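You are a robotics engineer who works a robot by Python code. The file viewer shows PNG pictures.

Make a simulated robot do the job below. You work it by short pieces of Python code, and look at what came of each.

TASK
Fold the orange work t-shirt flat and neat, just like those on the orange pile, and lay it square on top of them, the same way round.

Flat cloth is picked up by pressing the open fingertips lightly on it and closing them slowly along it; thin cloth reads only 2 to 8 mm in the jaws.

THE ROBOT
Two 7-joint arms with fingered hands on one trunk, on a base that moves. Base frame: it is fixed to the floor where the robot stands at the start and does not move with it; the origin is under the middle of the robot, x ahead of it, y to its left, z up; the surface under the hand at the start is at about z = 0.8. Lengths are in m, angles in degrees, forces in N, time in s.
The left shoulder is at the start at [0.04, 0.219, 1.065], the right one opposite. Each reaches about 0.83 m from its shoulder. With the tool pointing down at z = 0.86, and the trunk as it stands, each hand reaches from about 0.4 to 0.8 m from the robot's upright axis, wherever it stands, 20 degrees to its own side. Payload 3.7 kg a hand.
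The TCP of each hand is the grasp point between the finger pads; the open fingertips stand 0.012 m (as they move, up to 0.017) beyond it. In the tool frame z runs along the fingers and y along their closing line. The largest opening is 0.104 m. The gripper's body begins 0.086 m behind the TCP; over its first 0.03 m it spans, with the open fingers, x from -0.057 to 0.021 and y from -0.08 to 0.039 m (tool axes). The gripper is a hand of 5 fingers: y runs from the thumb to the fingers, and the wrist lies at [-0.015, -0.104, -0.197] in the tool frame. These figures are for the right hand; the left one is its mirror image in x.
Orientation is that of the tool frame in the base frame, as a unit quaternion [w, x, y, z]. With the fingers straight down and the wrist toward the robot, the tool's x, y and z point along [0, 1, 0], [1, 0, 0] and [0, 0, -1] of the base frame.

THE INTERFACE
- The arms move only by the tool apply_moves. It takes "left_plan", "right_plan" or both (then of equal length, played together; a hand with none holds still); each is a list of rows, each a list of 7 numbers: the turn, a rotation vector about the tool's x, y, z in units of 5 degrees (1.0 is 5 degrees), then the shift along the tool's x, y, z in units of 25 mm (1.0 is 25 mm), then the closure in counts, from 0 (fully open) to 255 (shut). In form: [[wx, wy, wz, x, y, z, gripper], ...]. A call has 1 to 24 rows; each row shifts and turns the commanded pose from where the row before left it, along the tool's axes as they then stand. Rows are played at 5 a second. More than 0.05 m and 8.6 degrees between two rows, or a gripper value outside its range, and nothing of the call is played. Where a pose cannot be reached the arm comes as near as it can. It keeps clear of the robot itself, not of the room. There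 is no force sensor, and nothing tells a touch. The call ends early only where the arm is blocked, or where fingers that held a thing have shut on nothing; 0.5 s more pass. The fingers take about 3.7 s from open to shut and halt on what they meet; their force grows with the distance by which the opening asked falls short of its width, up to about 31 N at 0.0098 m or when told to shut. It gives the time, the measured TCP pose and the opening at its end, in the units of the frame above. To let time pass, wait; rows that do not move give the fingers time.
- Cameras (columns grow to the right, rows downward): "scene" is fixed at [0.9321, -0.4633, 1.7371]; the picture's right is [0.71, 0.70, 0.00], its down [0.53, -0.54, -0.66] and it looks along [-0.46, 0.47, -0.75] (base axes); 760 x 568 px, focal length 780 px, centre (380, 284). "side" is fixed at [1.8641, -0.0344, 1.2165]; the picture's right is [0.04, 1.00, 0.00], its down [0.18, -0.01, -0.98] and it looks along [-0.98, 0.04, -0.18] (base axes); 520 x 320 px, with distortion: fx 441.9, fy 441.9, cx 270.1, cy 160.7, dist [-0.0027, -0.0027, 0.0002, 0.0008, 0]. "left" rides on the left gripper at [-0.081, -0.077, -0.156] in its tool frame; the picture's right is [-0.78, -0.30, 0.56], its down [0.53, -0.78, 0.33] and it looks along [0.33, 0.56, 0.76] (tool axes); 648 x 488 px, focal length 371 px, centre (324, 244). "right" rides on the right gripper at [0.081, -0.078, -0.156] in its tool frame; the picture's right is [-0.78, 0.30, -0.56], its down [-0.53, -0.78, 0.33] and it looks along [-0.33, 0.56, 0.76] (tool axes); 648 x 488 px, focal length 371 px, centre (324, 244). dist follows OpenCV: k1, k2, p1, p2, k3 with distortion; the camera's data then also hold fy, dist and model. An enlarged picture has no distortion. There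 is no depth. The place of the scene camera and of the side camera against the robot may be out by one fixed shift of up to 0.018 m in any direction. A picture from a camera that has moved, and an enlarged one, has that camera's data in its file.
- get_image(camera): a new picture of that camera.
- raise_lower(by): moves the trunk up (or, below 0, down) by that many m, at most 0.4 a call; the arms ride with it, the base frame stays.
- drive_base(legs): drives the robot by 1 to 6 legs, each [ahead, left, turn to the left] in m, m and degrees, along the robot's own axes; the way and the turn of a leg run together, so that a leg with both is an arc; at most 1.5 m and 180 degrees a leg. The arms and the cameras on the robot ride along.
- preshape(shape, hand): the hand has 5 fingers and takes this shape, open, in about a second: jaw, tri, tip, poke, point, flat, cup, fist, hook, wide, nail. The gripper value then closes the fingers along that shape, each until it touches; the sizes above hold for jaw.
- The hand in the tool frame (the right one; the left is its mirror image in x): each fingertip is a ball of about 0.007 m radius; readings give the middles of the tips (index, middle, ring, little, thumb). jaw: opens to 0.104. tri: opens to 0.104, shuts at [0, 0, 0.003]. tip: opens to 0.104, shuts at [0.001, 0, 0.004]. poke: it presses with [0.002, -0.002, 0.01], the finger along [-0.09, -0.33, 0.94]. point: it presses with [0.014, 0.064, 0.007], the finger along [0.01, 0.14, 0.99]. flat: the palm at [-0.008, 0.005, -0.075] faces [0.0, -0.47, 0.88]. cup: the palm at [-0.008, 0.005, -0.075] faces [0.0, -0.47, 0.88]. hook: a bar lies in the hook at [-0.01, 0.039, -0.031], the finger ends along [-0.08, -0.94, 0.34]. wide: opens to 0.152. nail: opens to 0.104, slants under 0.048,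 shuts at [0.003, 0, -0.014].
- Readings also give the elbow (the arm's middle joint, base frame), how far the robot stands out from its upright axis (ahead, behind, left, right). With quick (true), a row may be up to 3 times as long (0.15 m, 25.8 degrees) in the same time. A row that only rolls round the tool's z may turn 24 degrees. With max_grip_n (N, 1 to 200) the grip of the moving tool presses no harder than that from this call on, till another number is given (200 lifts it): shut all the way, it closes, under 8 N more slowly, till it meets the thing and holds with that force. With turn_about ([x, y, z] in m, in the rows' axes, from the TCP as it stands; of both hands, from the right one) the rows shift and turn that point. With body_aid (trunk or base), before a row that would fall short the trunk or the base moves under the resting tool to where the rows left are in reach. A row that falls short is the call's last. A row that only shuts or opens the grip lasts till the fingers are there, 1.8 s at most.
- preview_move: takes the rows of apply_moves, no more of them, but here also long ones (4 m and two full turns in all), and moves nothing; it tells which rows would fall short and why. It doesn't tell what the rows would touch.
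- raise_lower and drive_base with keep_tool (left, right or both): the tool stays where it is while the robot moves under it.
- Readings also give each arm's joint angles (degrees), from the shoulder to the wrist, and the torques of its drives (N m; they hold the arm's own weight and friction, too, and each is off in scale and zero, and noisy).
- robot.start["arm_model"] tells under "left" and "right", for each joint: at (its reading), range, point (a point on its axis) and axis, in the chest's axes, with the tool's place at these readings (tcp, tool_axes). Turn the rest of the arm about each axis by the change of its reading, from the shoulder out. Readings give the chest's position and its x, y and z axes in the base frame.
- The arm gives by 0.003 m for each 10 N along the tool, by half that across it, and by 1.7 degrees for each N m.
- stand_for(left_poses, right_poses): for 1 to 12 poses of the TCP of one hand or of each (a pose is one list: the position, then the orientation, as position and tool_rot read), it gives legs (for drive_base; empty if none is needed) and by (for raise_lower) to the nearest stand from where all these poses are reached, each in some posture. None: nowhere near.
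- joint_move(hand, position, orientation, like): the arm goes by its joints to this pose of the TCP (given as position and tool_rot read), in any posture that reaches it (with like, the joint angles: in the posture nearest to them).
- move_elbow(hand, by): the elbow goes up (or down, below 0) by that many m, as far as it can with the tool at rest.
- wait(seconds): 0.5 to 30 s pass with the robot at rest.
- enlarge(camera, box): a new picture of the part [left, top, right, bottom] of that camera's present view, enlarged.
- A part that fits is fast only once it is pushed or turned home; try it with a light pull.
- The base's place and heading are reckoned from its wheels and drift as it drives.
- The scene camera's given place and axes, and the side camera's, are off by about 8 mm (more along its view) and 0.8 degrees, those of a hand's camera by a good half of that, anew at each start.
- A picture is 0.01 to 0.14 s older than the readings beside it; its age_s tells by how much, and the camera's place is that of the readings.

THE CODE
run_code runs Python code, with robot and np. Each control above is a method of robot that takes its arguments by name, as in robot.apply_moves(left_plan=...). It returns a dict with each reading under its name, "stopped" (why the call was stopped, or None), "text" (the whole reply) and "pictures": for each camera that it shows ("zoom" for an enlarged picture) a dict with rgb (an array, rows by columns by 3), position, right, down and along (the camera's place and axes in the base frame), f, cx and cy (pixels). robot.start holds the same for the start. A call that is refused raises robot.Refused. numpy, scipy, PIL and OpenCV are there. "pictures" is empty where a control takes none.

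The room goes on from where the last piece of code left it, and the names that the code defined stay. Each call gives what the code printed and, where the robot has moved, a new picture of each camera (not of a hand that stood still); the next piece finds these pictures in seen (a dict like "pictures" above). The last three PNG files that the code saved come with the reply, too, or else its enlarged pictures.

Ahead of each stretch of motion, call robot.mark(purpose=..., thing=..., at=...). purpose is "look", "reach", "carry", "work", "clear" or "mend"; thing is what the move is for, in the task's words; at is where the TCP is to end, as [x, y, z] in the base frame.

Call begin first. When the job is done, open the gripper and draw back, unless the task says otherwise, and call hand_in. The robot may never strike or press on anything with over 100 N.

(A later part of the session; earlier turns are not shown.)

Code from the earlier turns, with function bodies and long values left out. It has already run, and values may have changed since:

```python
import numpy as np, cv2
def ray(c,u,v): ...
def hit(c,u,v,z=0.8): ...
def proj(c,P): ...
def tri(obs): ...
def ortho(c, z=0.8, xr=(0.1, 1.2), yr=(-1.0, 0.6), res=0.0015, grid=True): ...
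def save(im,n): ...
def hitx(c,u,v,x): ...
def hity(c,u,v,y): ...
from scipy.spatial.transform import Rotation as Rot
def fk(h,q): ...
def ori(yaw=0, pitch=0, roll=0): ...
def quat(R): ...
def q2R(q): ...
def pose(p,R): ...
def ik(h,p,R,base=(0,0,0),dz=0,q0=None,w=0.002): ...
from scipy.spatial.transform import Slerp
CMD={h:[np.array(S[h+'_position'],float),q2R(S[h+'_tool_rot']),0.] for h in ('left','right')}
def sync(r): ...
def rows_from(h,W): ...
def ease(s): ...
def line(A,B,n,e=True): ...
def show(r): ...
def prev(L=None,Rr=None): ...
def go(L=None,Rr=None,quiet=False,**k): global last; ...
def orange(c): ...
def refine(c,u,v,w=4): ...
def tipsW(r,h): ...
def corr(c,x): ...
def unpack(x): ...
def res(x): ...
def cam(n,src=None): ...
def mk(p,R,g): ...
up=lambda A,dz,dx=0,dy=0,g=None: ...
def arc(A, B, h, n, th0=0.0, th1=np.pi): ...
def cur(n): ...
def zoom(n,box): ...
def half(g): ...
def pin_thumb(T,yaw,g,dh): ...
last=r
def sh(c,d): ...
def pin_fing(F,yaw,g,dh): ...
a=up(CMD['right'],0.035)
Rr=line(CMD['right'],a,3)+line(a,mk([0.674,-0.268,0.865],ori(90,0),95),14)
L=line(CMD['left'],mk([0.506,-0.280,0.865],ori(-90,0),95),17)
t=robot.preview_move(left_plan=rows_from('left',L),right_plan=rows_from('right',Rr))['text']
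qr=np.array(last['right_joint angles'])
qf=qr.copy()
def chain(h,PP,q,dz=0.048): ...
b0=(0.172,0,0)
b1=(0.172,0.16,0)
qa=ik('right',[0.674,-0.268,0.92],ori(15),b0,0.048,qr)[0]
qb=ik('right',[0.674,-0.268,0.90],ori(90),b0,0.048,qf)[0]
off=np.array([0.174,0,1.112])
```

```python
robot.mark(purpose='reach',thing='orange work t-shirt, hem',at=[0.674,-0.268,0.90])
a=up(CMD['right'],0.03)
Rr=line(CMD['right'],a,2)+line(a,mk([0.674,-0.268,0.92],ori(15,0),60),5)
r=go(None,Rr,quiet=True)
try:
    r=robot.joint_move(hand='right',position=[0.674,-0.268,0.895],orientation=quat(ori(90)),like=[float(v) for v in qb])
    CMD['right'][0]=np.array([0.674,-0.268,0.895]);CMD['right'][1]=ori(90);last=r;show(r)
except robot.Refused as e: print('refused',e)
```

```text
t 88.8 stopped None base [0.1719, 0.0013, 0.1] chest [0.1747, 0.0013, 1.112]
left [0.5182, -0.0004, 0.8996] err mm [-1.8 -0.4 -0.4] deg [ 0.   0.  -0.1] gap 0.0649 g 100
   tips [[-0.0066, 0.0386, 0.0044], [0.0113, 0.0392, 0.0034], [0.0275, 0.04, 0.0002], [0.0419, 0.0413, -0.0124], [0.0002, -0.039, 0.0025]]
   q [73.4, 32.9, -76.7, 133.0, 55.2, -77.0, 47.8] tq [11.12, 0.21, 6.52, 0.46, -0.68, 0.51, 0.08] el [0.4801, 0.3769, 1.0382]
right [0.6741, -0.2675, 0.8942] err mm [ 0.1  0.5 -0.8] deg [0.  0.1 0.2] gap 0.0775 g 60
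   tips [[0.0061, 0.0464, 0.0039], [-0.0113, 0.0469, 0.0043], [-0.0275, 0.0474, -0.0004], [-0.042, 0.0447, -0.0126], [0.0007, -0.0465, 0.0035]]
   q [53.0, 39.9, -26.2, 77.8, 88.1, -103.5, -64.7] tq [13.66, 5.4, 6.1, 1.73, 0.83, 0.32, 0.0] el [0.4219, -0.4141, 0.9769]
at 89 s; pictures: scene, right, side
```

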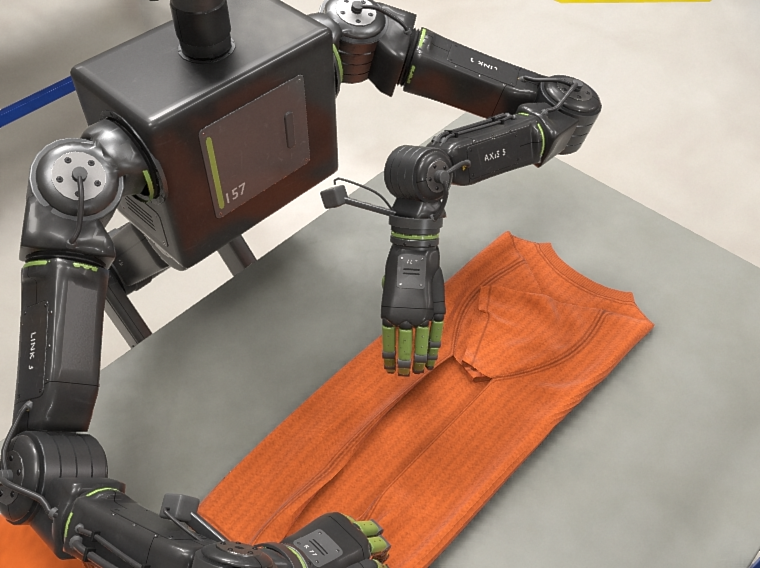

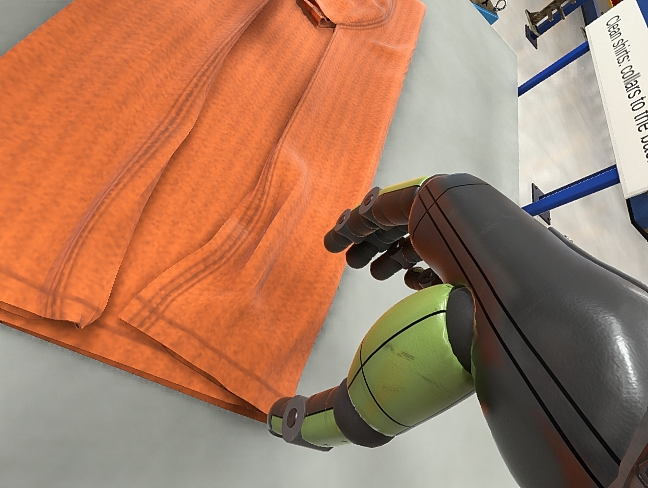

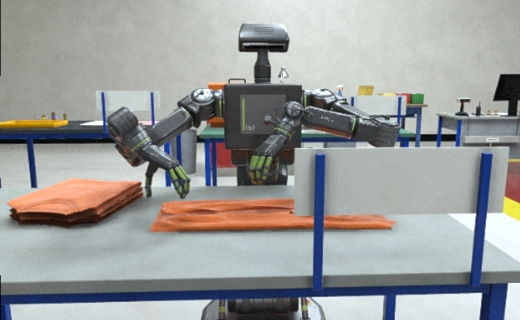

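```python
robot.mark(purpose='reach',thing='orange work t-shirt, hem',at=[0.506,-0.280,0.865])
L=line(CMD['left'],mk([0.506,-0.280,0.865],ori(-90,0),95),11)
t=robot.preview_move(left_plan=rows_from('left',L))['text'];print(t)
c0=cur('right')
if t.startswith('every row'):
    r=go(L)
    save(np.hstack([ortho(cur('left'),z=0.805,xr=(0.42,0.78),yr=(-0.38,-0.12),res=0.0005),ortho(c0,z=0.805,xr=(0.42,0.78),yr=(-0.38,-0.12),res=0.0005)]),'o1.png')
```

```text
every row is in reach
left fingertips at the last pose, as now bent (base frame): [[0.498, -0.319, 0.86], [0.515, -0.319, 0.86], [0.531, -0.32, 0.864], [0.546, -0.321, 0.876], [0.504, -0.241, 0.861]]
t 91.7 stopped None base [0.1719, 0.0013, 0.1] chest [0.1748, -0.0001, 1.112]
left [0.5044, -0.2802, 0.8646] err mm [-1.6 -0.2 -0.4] deg [ 0.2 -0.1 -0.1] gap 0.066 g 95
   tips [[-0.006, 0.0399, 0.0039], [0.0113, 0.0392, 0.0034], [0.0275, 0.04, 0.0002], [0.0419, 0.0413, -0.0124], [0.0, -0.0399, 0.0029]]
   q [78.4, -15.2, -87.4, 77.4, 76.2, -56.2, 2.3] tq [12.01, -1.74, 7.6, 1.45, -0.23, 0.92, 0.07] el [0.5069, 0.1192, 1.053]
right [0.6743, -0.2675, 0.895] err mm [0.3 0.5 0. ] deg [0.  0.1 0.2] gap 0.0775 g 60
   tips [[0.0061, 0.0464, 0.0039], [-0.0113, 0.0469, 0.0043], [-0.0275, 0.0474, -0.0004], [-0.042, 0.0447, -0.0126], [0.0007, -0.0465, 0.0035]]
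   q [53.1, 39.8, -26.2, 78.0, 88.0, -103.6, -64.5] tq [13.21, 5.61, 6.02, 1.65, 0.77, 0.48, -0.03] el [0.422, -0.4129, 0.977]
at 92 s; pictures: scene, left, side, o1.png
```

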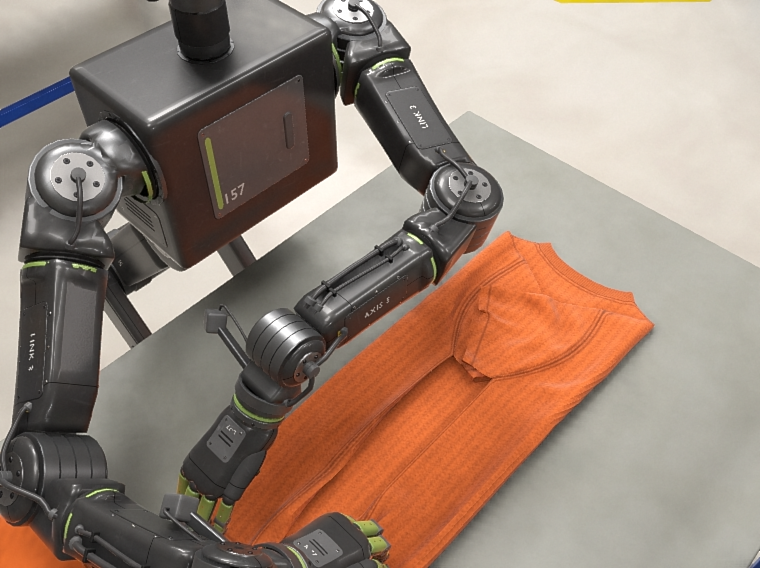

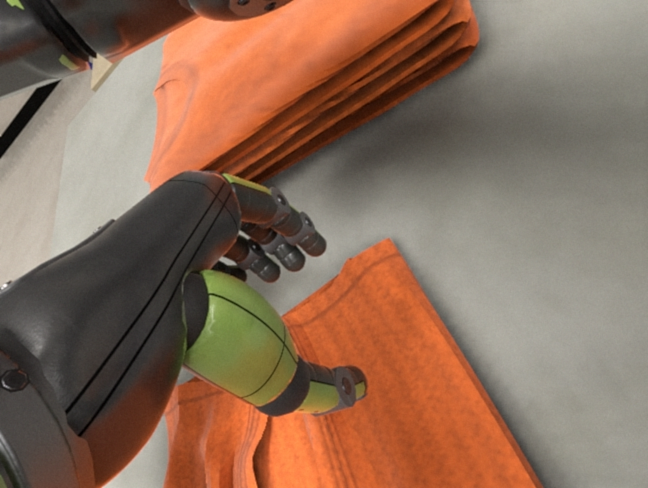

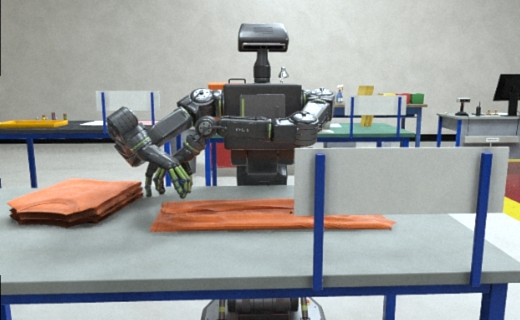

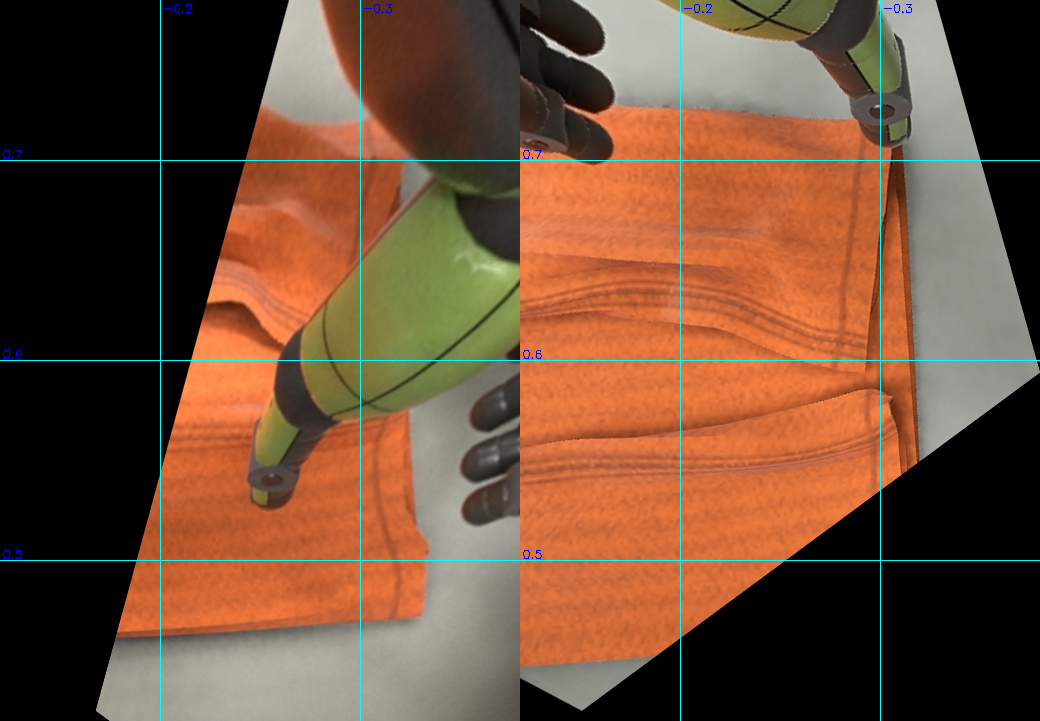

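```python
robot.mark(purpose='reach',thing='orange work t-shirt, hem',at=[0.511,-0.278,0.816])
gL=mk([0.511,-0.278,0.816],ori(-90,1),95);gR=mk([0.668,-0.262,0.8135],ori(90,1),95)
L=line(CMD['left'],up(gL,0.014),5)+line(up(gL,0.014),gL,3)
Rr=line(CMD['right'],up(gR,0.014),5)+line(up(gR,0.014),gR,3)
r=go(L,Rr)
za=zoom('right',[180,200,460,460]);zb=zoom('left',[200,180,480,440])
```

```text
t 93.6 stopped None base [0.1719, 0.0013, 0.1] chest [0.1738, 0.0, 1.1121]
left [0.5091, -0.2785, 0.8177] err mm [-1.9 -0.5  1.7] deg [ 0.1 -0.5 -0.1] gap 0.066 g 95
   tips [[-0.006, 0.0399, 0.0039], [0.0113, 0.0392, 0.0034], [0.0275, 0.04, 0.0002], [0.0419, 0.0413, -0.0124], [0.0, -0.0399, 0.0029]]
   q [72.9, -14.2, -90.5, 75.4, 72.8, -51.4, -0.3] tq [11.13, -2.3, 5.66, 0.86, -0.17, 0.33, -0.06] el [0.5021, 0.124, 1.024]
right [0.6682, -0.2615, 0.815] err mm [0.2 0.5 1.5] deg [0.  0.2 0.1] gap 0.0653 g 95
   tips [[0.006, 0.0387, 0.0046], [-0.0113, 0.0394, 0.005], [-0.0268, 0.0405, -0.0002], [-0.0423, 0.0424, -0.0119], [-0.0007, -0.0408, 0.0037]]
   q [44.1, 39.0, -26.7, 76.5, 85.4, -95.9, -71.3] tq [11.37, 6.16, 4.63, 1.29, 0.34, 0.16, -0.04] el [0.3999, -0.4099, 0.9442]
at 94 s; pictures: scene, right, left, side, 160_zoom.png, 161_zoom.png
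```

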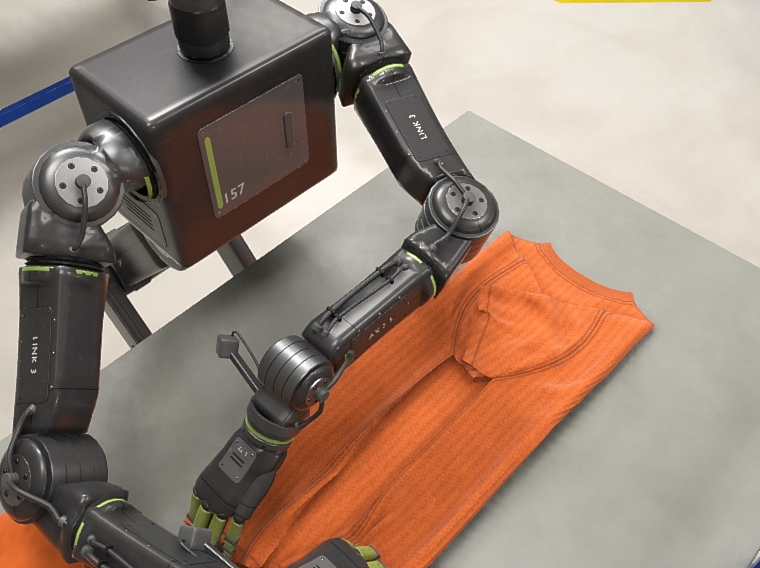

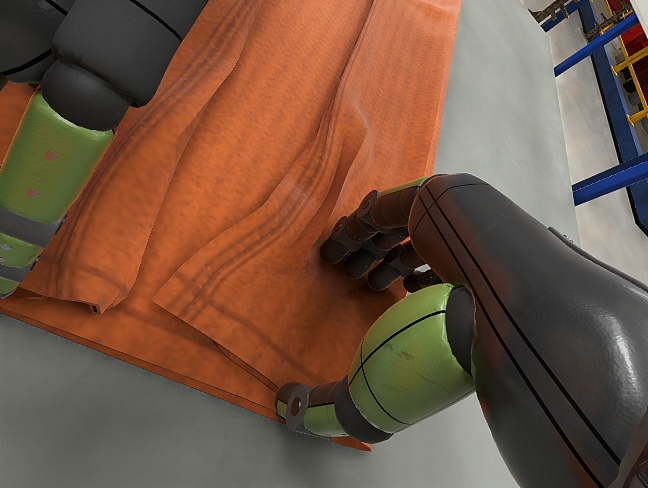

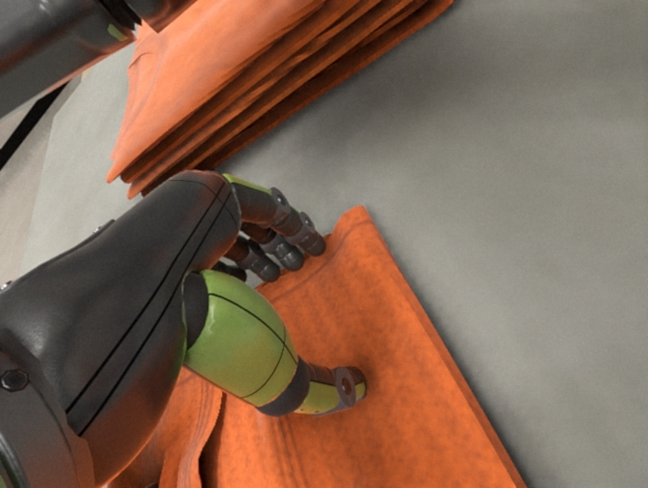

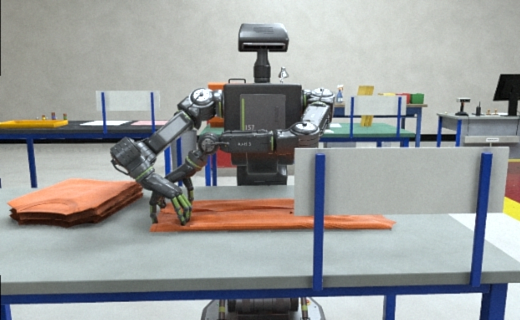

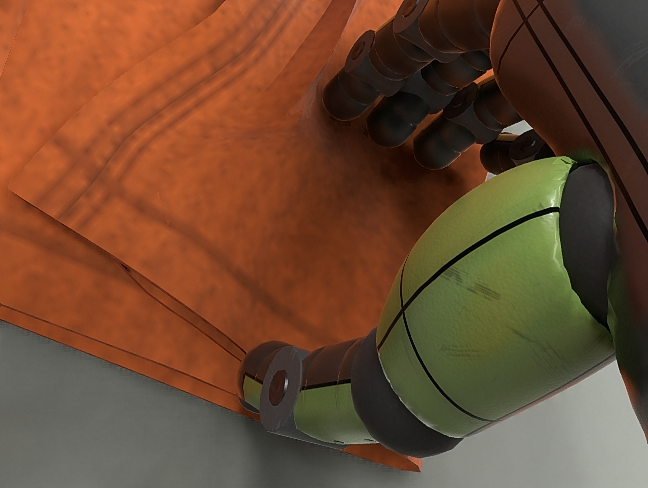

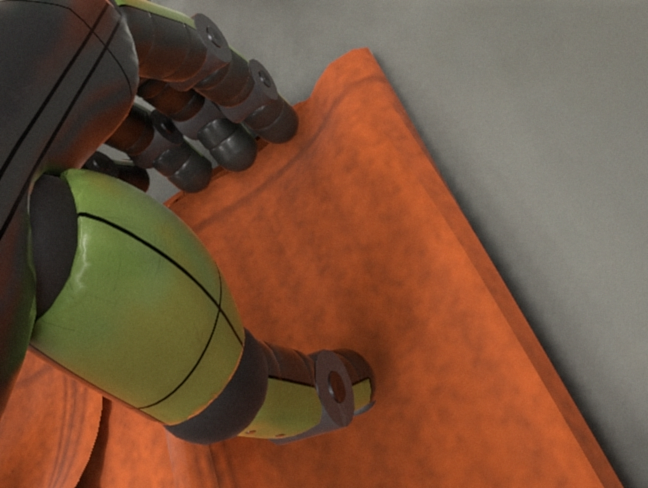

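```python
robot.mark(purpose='work',thing='orange work t-shirt, pinch the hem',at=[0.511,-0.245,0.815])
aL=up(CMD['left'],-0.001);aR=up(CMD['right'],-0.0012)
L=line(aL,up(aL,0,0,0.023,g=200),11,False);Rr=line(aR,up(aR,0,0,0.022,g=200),11,False)
r=go(L,Rr)
za=zoom('right',[100,160,460,488]);zb=zoom('left',[200,150,500,440])
```

```text
t 96.3 stopped None base [0.1719, 0.0013, 0.1] chest [0.174, 0.0, 1.1121]
left [0.5088, -0.2564, 0.8163] err mm [-2.2 -1.4  1.3] deg [-0.1 -0.5 -0.1] gap 0.019 g 200
   tips [[-0.0059, 0.0146, 0.0025], [0.0107, 0.0158, 0.0032], [0.0267, 0.0155, 0.0005], [0.0422, 0.0158, -0.0118], [-0.0021, -0.0017, -0.0017]]
   q [72.7, -9.9, -90.6, 81.0, 71.5, -51.5, 1.3] tq [11.43, -2.21, 5.74, 0.6, 0.04, -0.08, 0.03] el [0.5081, 0.1471, 1.0208]
right [0.6678, -0.2399, 0.8144] err mm [-0.2  0.1  2.1] deg [0.1 0.2 0.2] gap 0.0173 g 200
   tips [[0.0059, 0.013, 0.0032], [-0.0117, 0.0168, 0.0019], [-0.0275, 0.0148, 0.0009], [-0.0433, 0.0155, -0.0117], [0.0014, -0.0063, -0.0007]]
   q [43.9, 37.3, -27.5, 78.5, 84.4, -95.0, -68.5] tq [11.29, 5.45, 4.62, 1.65, 0.29, 0.54, 0.03] el [0.404, -0.4021, 0.9392]
at 97 s; pictures: scene, right, left, side, 164_zoom.png, 165_zoom.png
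```

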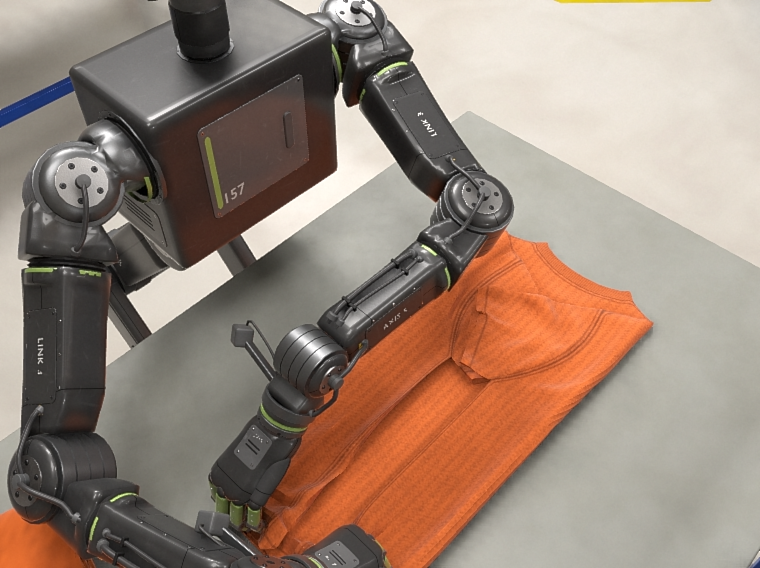

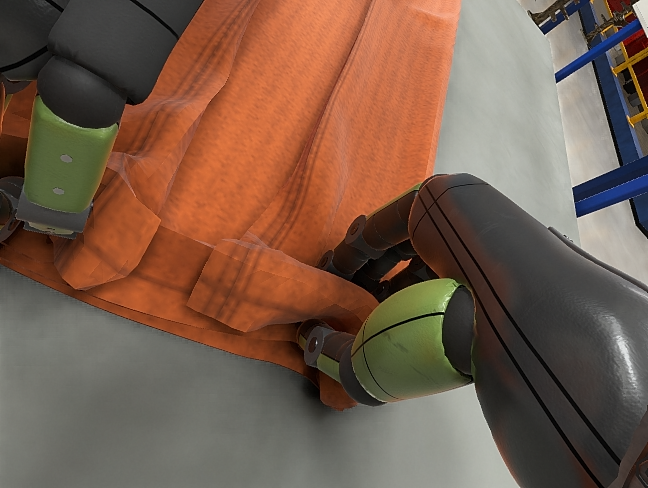

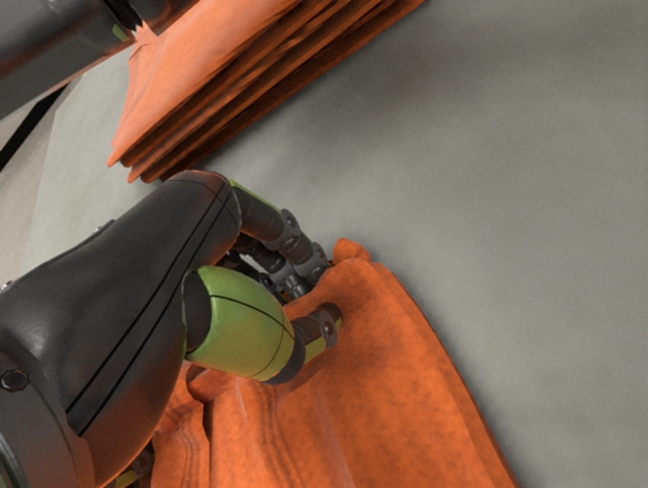

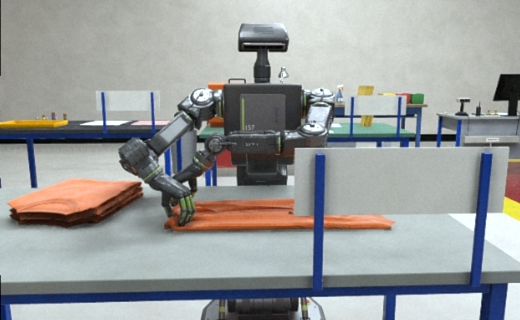

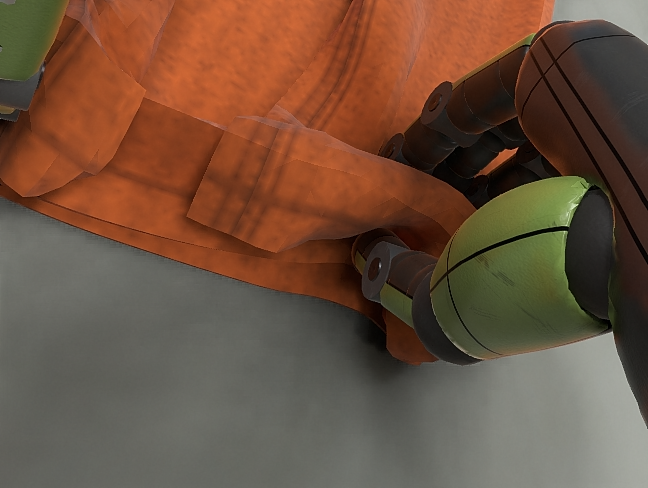

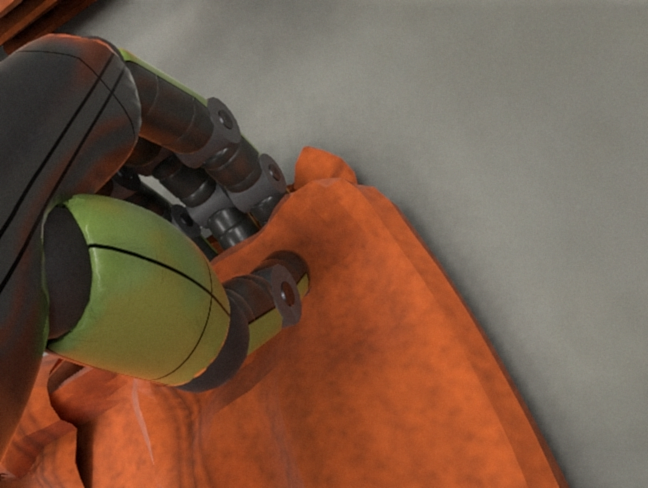

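```python
aL,aR=CMD['left'],CMD['right']
L=line(aL,up(aL,0,0,0.004,g=255),5,False);Rr=line(aR,up(aR,0,0,0.004,g=255),5,False)
L+=L[-1:];Rr+=Rr[-1:]
L+=line(L[-1],up(L[-1],0.06,0,0.006),5);Rr+=line(Rr[-1],up(Rr[-1],0.06,0,0.006),5)
robot.mark(purpose='work',thing='orange work t-shirt, fold the hem up to the shoulders',at=[0.511,-0.245,0.875])
r=go(L,Rr)
za=zoom('side',[140,170,240,240])
save(cv2.resize(za['rgb'],None,fx=2,fy=2,interpolation=cv2.INTER_CUBIC),'z0.png')
save(ortho(cur('scene'),z=0.805,xr=(0.3,0.9),yr=(-0.45,0.45),res=0.0008),'o2.png')
```

```text
t 100.2 stopped None base [0.1719, 0.0013, 0.1] chest [0.1747, -0.0002, 1.1128]
left [0.5089, -0.2455, 0.8738] err mm [-2.1 -0.5 -1.2] deg [-0.  -0.  -0.1] gap 0.0044 g 255
   tips [[-0.0041, 0.0117, 0.0048], [0.012, 0.014, 0.0049], [0.0287, 0.0066, -0.0003], [0.0419, 0.0068, -0.0117], [0.0042, 0.006, -0.0026]]
   q [78.8, -8.0, -86.6, 85.9, 76.1, -56.0, 3.7] tq [13.03, -2.1, 8.08, 0.58, 0.06, 0.79, 0.06] el [0.518, 0.1571, 1.054]
right [0.6679, -0.2296, 0.8728] err mm [-0.1  0.4  0.5] deg [-0.1  0.2  0.2] gap 0.0034 g 255
   tips [[0.0059, 0.0111, 0.0044], [-0.0103, 0.0092, 0.0032], [-0.0283, 0.0048, -0.0004], [-0.0416, 0.0055, -0.0121], [0.0038, -0.0057, 0.0016]]
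   q [49.2, 37.2, -26.8, 82.3, 86.5, -99.8, -61.3] tq [13.44, 5.54, 6.2, 2.09, 0.71, 0.5, 0.08] el [0.419, -0.402, 0.9581]
at 101 s; pictures: scene, right, left, side, z0.png, o2.png
```

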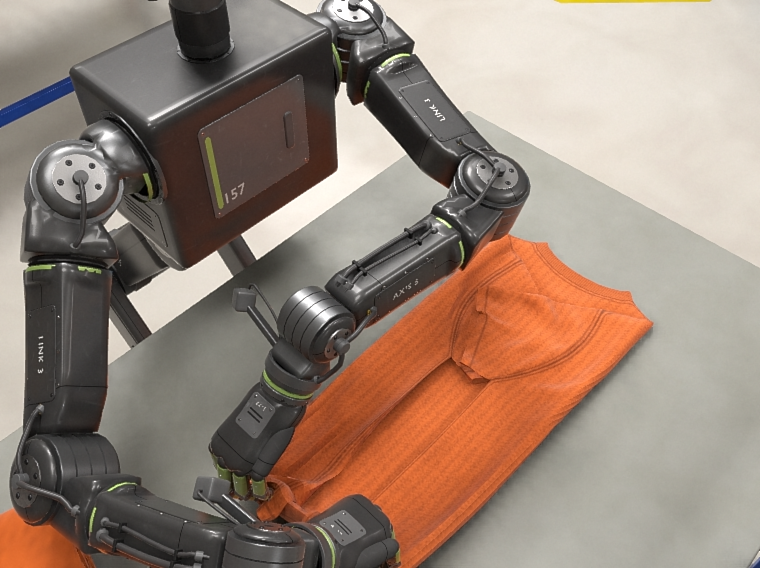

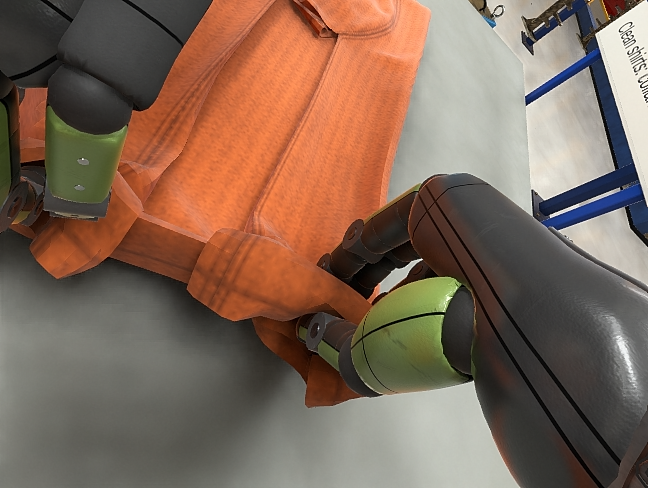

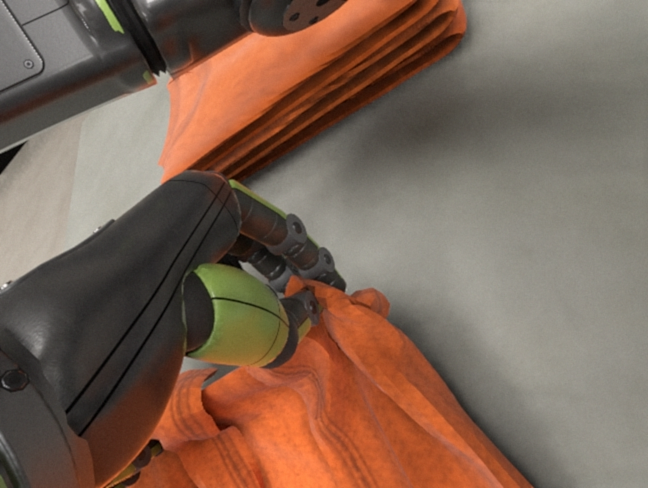

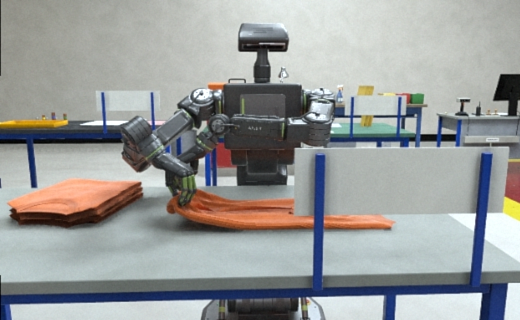

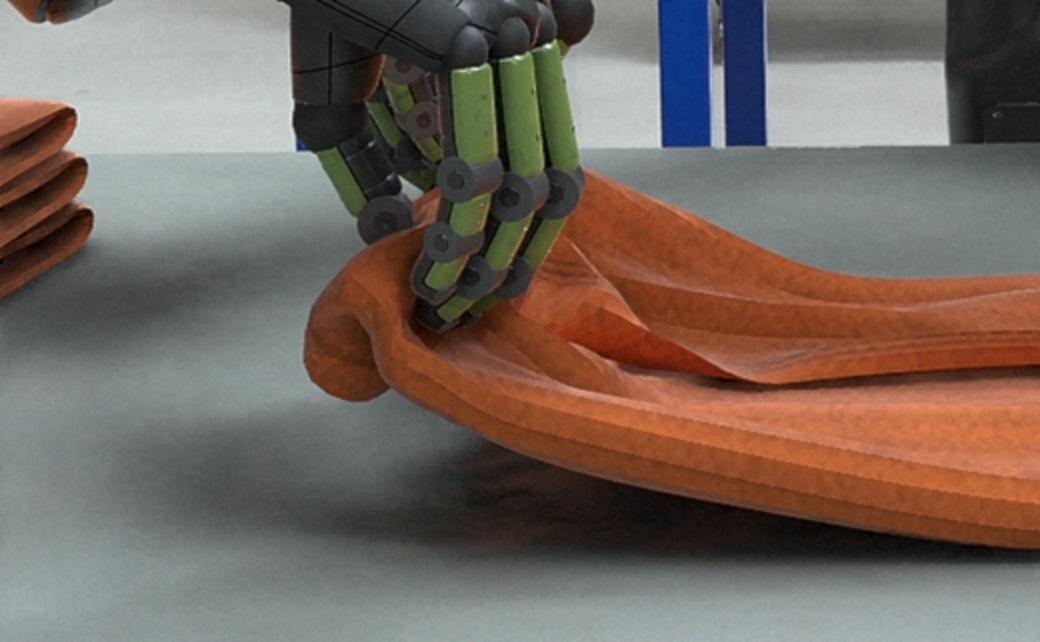

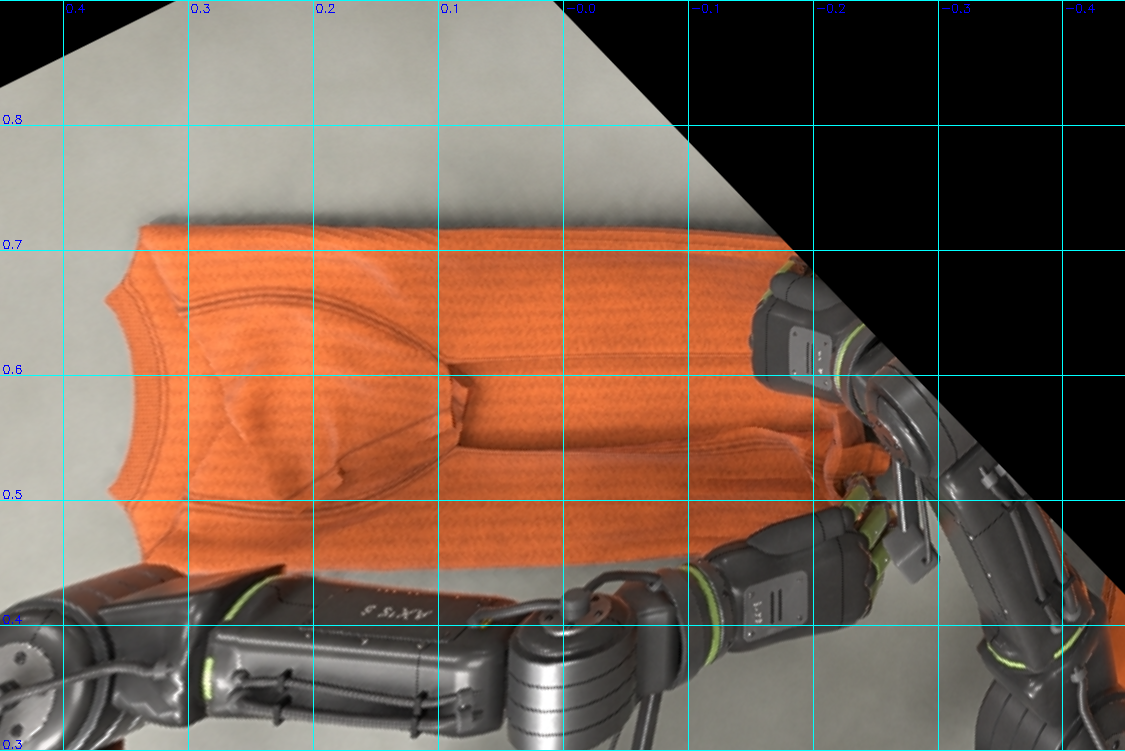

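```python
def spline(WP,n,e=(True,True)):
    from scipy.interpolate import CubicSpline
    P=np.array([w[0] for w in WP]);ang=[0]+[(Rot.from_matrix(a[1]).inv()*Rot.from_matrix(b[1])).magnitude() for a,b in zip(WP,WP[1:])]
    d=np.r_[0,np.cumsum(np.linalg.norm(np.diff(P,axis=0),axis=1)+0.15*np.array(ang[1:]))];d/=d[-1]
    cs=CubicSpline(d,P,bc_type='natural');sl=Slerp(d,Rot.from_matrix([w[1] for w in WP]));out=[]
    for i in range(1,n+1):
        t=i/n;s=min(1,0.55*t+0.45*ease(t))
        out.append((cs(s),sl(s).as_matrix(),float(np.interp(s,d,[w[2] for w in WP]))))
    return out
robot.mark(purpose='work',thing='orange work t-shirt, fold the hem up to the shoulders',at=[0.503,0.24,0.88])
L=spline([CMD['left'],mk([0.510,-0.19,0.965],ori(-90,6),255),mk([0.508,-0.075,1.03],ori(-90,15),255)],12)
Rr=spline([CMD['right'],mk([0.667,-0.18,0.96],ori(90,1),255),mk([0.665,-0.075,1.02],ori(90,0),255)],12)
t=robot.preview_move(left_plan=rows_from('left',L),right_plan=rows_from('right',Rr))['text'];print(t)
if t.startswith('every row'):
    r=go(L,Rr)
```

```text
every row is in reach
left fingertips at the last pose, as now bent (base frame): [[0.498, -0.085, 1.028], [0.519, -0.089, 1.028], [0.534, -0.08, 1.031], [0.548, -0.078, 1.043], [0.51, -0.08, 1.034]]
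right fingertips at the last pose, as now bent (base frame): [[0.659, -0.064, 1.017], [0.675, -0.066, 1.018], [0.693, -0.07, 1.021], [0.707, -0.069, 1.033], [0.662, -0.081, 1.019]]
t 104.1 stopped None base [0.1719, 0.0013, 0.1] chest [0.1751, 0.0022, 1.1134]
left [0.5064, -0.0744, 1.0296] err mm [-1.6  0.6 -0.4] deg [ 0.3 -0.2 -0.1] gap 0.0031 g 255
   tips [[-0.0073, 0.0085, 0.0039], [0.0132, 0.0133, 0.0044], [0.0281, 0.0045, 0.0007], [0.0419, 0.0055, -0.012], [0.0041, 0.0059, -0.0028]]
   q [84.4, 27.6, -67.3, 118.4, 94.3, -58.3, 0.6] tq [11.64, 0.35, 7.32, -0.95, 0.0, 1.0, 0.09] el [0.502, 0.352, 1.0931]
right [0.6654, -0.0741, 1.0206] err mm [0.4 0.9 0.6] deg [ 0.2 -0.  -0.2] gap 0.0034 g 255
   tips [[0.0059, 0.0111, 0.0044], [-0.0103, 0.0092, 0.0032], [-0.0283, 0.0048, -0.0004], [-0.0416, 0.0055, -0.0121], [0.0038, -0.0057, 0.0016]]
   q [73.0, 23.4, -40.1, 84.7, 90.5, -99.6, -33.8] tq [15.07, 1.56, 6.76, 0.96, 0.44, 0.79, 0.05] el [0.4999, -0.3311, 1.0418]
at 104 s; pictures: scene, right, left, side
```

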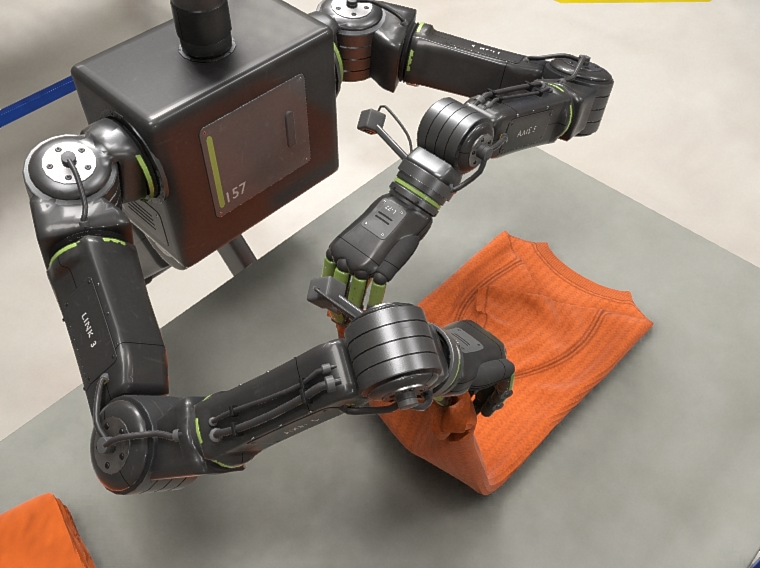

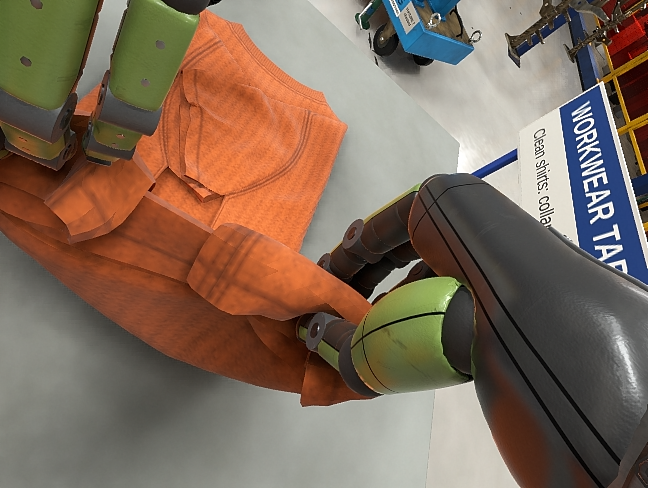

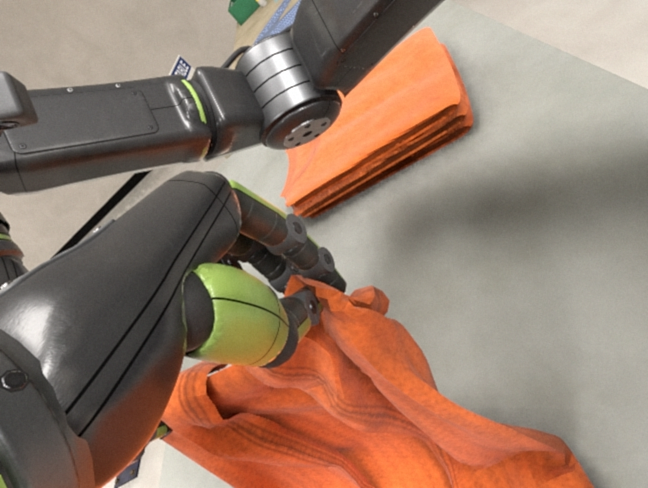

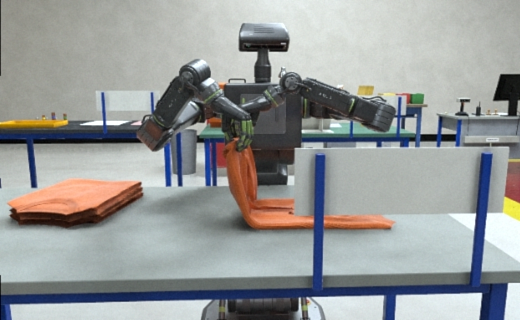

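```python
P5={'left':cur('left'),'scene':cur('scene')}
r=robot.drive_base(legs=[[0,0.15,0]]);sync(r);show(r);last=r
L=spline([CMD['left'],mk([0.504,0.175,0.975],ori(-90,24),255),mk([0.503,0.238,0.885],ori(-90,28),255)],12)
Rr=spline([CMD['right'],mk([0.662,0.165,0.965],ori(90,-6),255),mk([0.661,0.222,0.88],ori(90,-10),255)],12)
t=robot.preview_move(left_plan=rows_from('left',L),right_plan=rows_from('right',Rr))['text'];print(t)
if t.startswith('every row') and not r['stopped']:
    r=go(L,Rr)
    save(ortho(cur('scene'),z=0.81,xr=(0.3,0.9),yr=(-0.15,0.45),res=0.0008),'o2.png')
    za=zoom('side',[230,170,410,260]);save(cv2.resize(za['rgb'],None,fx=2,fy=2,interpolation=cv2.INTER_CUBIC),'z0.png')
```

```text
t 106.2 stopped None base [0.1753, 0.1568, -0.0] chest [0.1752, 0.1585, 1.1131]
left [0.5069, 0.0828, 1.0295] err mm [0. 0. 0.] deg [0. 0. 0.] gap 0.0031 g 255
   tips [[-0.0073, 0.0085, 0.0039], [0.0132, 0.0133, 0.0044], [0.0281, 0.0045, 0.0007], [0.0419, 0.0055, -0.012], [0.0041, 0.0059, -0.0028]]
   q [84.1, 27.7, -67.2, 118.4, 94.3, -58.0, 0.4] tq [12.14, 0.59, 6.97, -0.74, -0.05, 1.05, 0.03] el [0.5008, 0.5091, 1.0921]
right [0.6656, 0.0831, 1.0209] err mm [0. 0. 0.] deg [0. 0. 0.] gap 0.0034 g 255
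   tips [[0.0059, 0.0111, 0.0044], [-0.0103, 0.0092, 0.0032], [-0.0283, 0.0048, -0.0004], [-0.0416, 0.0055, -0.0121], [0.0038, -0.0057, 0.0016]]
   q [73.1, 23.4, -40.2, 84.6, 90.5, -99.7, -33.8] tq [15.04, 0.81, 6.5, 0.77, 0.41, 0.85, 0.02] el [0.5011, -0.175, 1.0421]
every row is in reach
left fingertips at the last pose, as now bent (base frame): [[0.494, 0.228, 0.886], [0.515, 0.224, 0.887], [0.53, 0.233, 0.887], [0.544, 0.238, 0.898], [0.506, 0.234, 0.89]]
right fingertips at the last pose, as now bent (base frame): [[0.655, 0.231, 0.874], [0.671, 0.229, 0.875], [0.689, 0.226, 0.879], [0.703, 0.229, 0.891], [0.658, 0.215, 0.879]]
t 109.8 stopped None base [0.1753, 0.1568, -0.0] chest [0.1746, 0.1594, 1.1142]
left [0.5028, 0.2377, 0.8846] err mm [-0.2 -0.3 -0.4] deg [0.3 0.1 0.1] gap 0.0031 g 255
   tips [[-0.0073, 0.0085, 0.0039], [0.0132, 0.0133, 0.0044], [0.0281, 0.0045, 0.0007], [0.0419, 0.0055, -0.012], [0.0041, 0.0059, -0.0028]]
   q [44.4, 62.2, -58.0, 123.7, 116.4, -43.9, -55.4] tq [8.45, 4.65, 6.57, 1.95, 0.54, 0.63, 0.18] el [0.3329, 0.6499, 1.006]
right [0.6618, 0.2211, 0.8803] err mm [ 0.8 -0.9  0.3] deg [ 0.1 -0.3  0.1] gap 0.0031 g 255
   tips [[0.0059, 0.0111, 0.0044], [-0.0102, 0.0086, 0.0038], [-0.0283, 0.0048, -0.0004], [-0.0425, 0.0055, -0.0115], [0.0038, -0.0057, 0.0016]]
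   q [66.8, 5.3, -56.9, 75.4, 71.9, -87.5, -30.8] tq [15.37, -1.23, 7.05, 1.84, 0.32, 0.64, -0.01] el [0.509, -0.073, 1.0004]
at 110 s; pictures: scene, right, left, side, o2.png, z0.png
```

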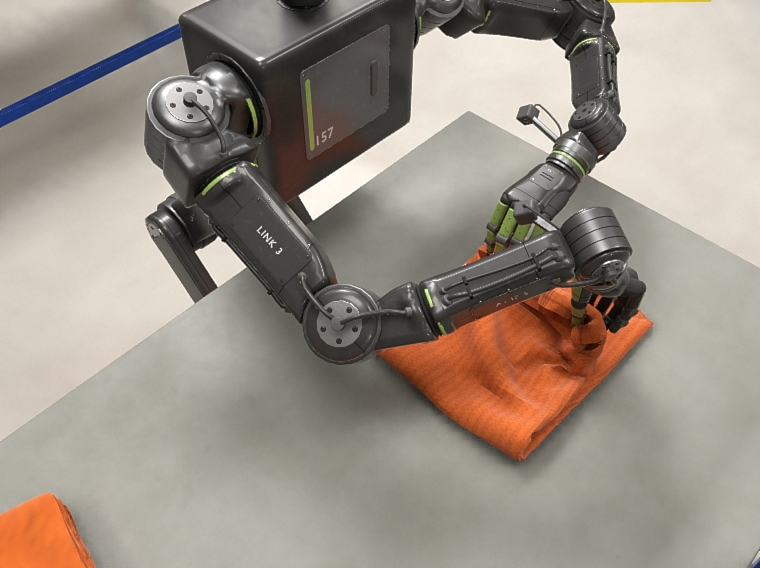

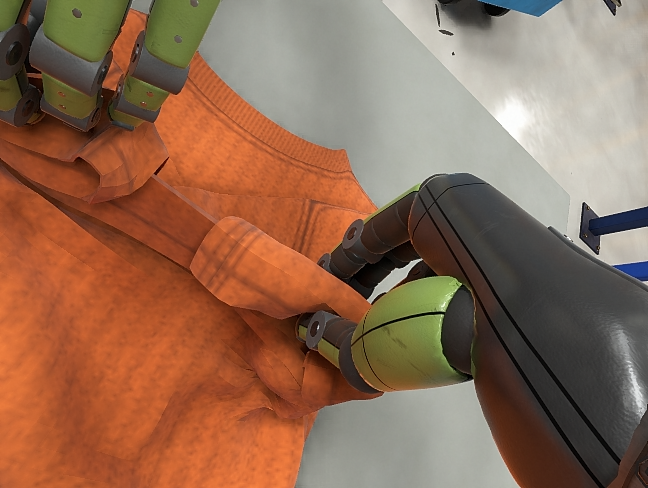

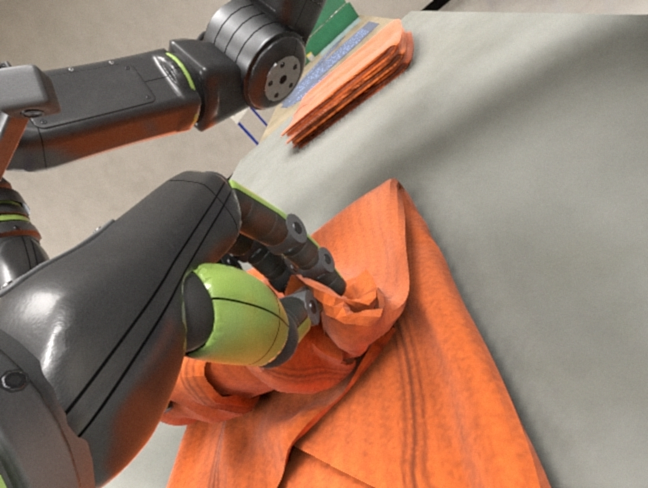

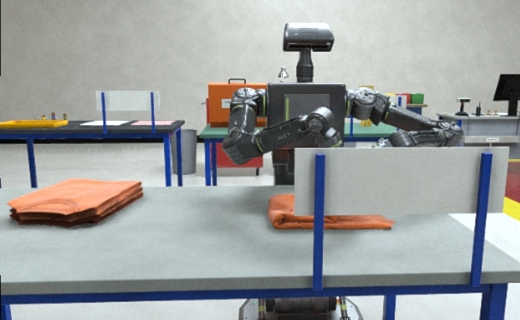

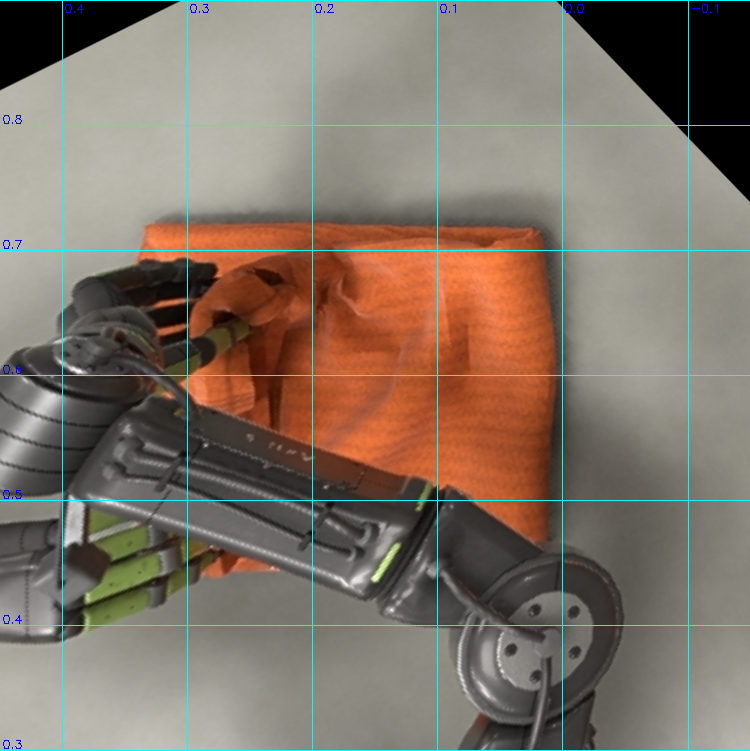

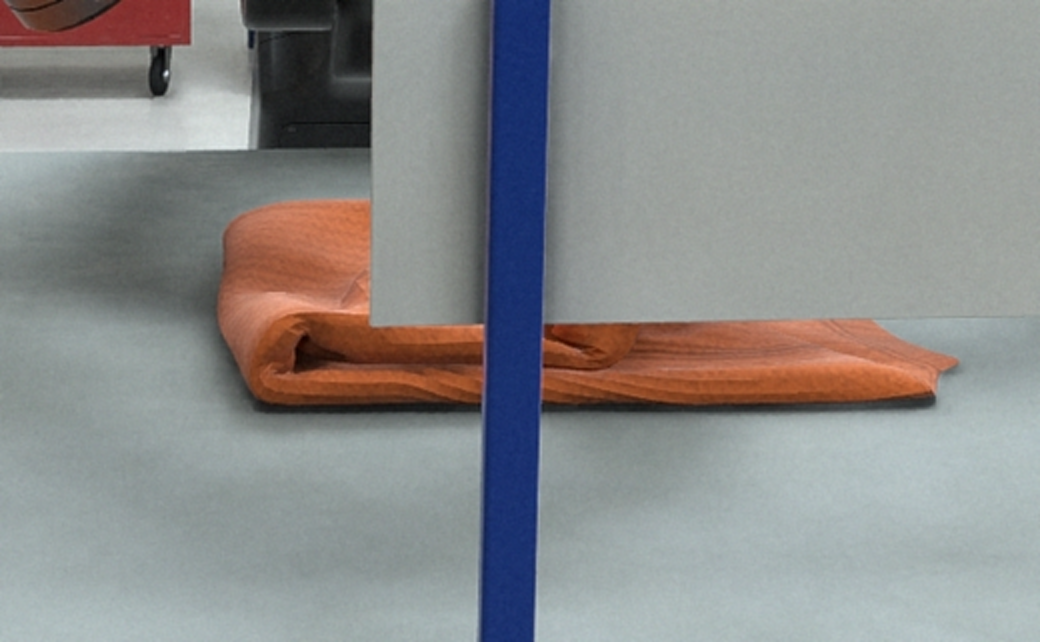

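```python
L=line(CMD['left'],mk([0.501,0.275,0.848],ori(-90,28),255),7)
Rr=line(CMD['right'],mk([0.665,0.260,0.846],ori(90,-12),255),7)
t=robot.preview_move(left_plan=rows_from('left',L),right_plan=rows_from('right',Rr))['text'];print(t)
if t.startswith('every row'):
    r=go(L,Rr)
    save(ortho(cur('scene'),z=0.82,xr=(0.3,0.9),yr=(-0.15,0.45),res=0.0008),'o2.png')
    za=zoom('side',[230,170,410,260]);save(cv2.resize(za['rgb'],None,fx=2,fy=2,interpolation=cv2.INTER_CUBIC),'z0.png')
```

```text
every row is in reach
left fingertips at the last pose, as now bent (base frame): [[0.493, 0.265, 0.848], [0.514, 0.261, 0.85], [0.529, 0.27, 0.85], [0.543, 0.275, 0.861], [0.505, 0.271, 0.853]]
right fingertips at the last pose, as now bent (base frame): [[0.66, 0.269, 0.84], [0.676, 0.267, 0.84], [0.694, 0.264, 0.845], [0.708, 0.266, 0.857], [0.663, 0.253, 0.845]]
t 112.4 stopped None base [0.1753, 0.1567, -0.0] chest [0.1745, 0.1598, 1.1142]
left [0.5009, 0.2749, 0.8476] err mm [-0.1 -0.1 -0.4] deg [0.2 0.  0.1] gap 0.0031 g 255
   tips [[-0.0073, 0.0085, 0.0039], [0.0132, 0.0133, 0.0044], [0.0281, 0.0045, 0.0007], [0.0419, 0.0055, -0.012], [0.0041, 0.0059, -0.0028]]
   q [36.1, 66.3, -55.4, 119.6, 123.6, -45.3, -69.9] tq [7.08, 6.92, 5.71, 2.52, 0.64, 0.09, 0.13] el [0.305, 0.6612, 1.006]
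right [0.6655, 0.2587, 0.8459] err mm [ 0.5 -1.3 -0.1] deg [ 0.1 -0.3  0.1] gap 0.0031 g 255
   tips [[0.0071, 0.0111, 0.0042], [-0.0102, 0.0086, 0.0038], [-0.0283, 0.0048, -0.0004], [-0.0425, 0.0055, -0.0115], [0.0038, -0.0057, 0.0016]]
   q [66.3, -1.6, -60.3, 66.1, 68.3, -83.7, -32.5] tq [15.14, -2.94, 6.3, 1.5, -0.03, 0.93, -0.01] el [0.507, -0.034, 0.9969]
at 113 s; pictures: scene, right, left, side, o2.png, z0.png
```

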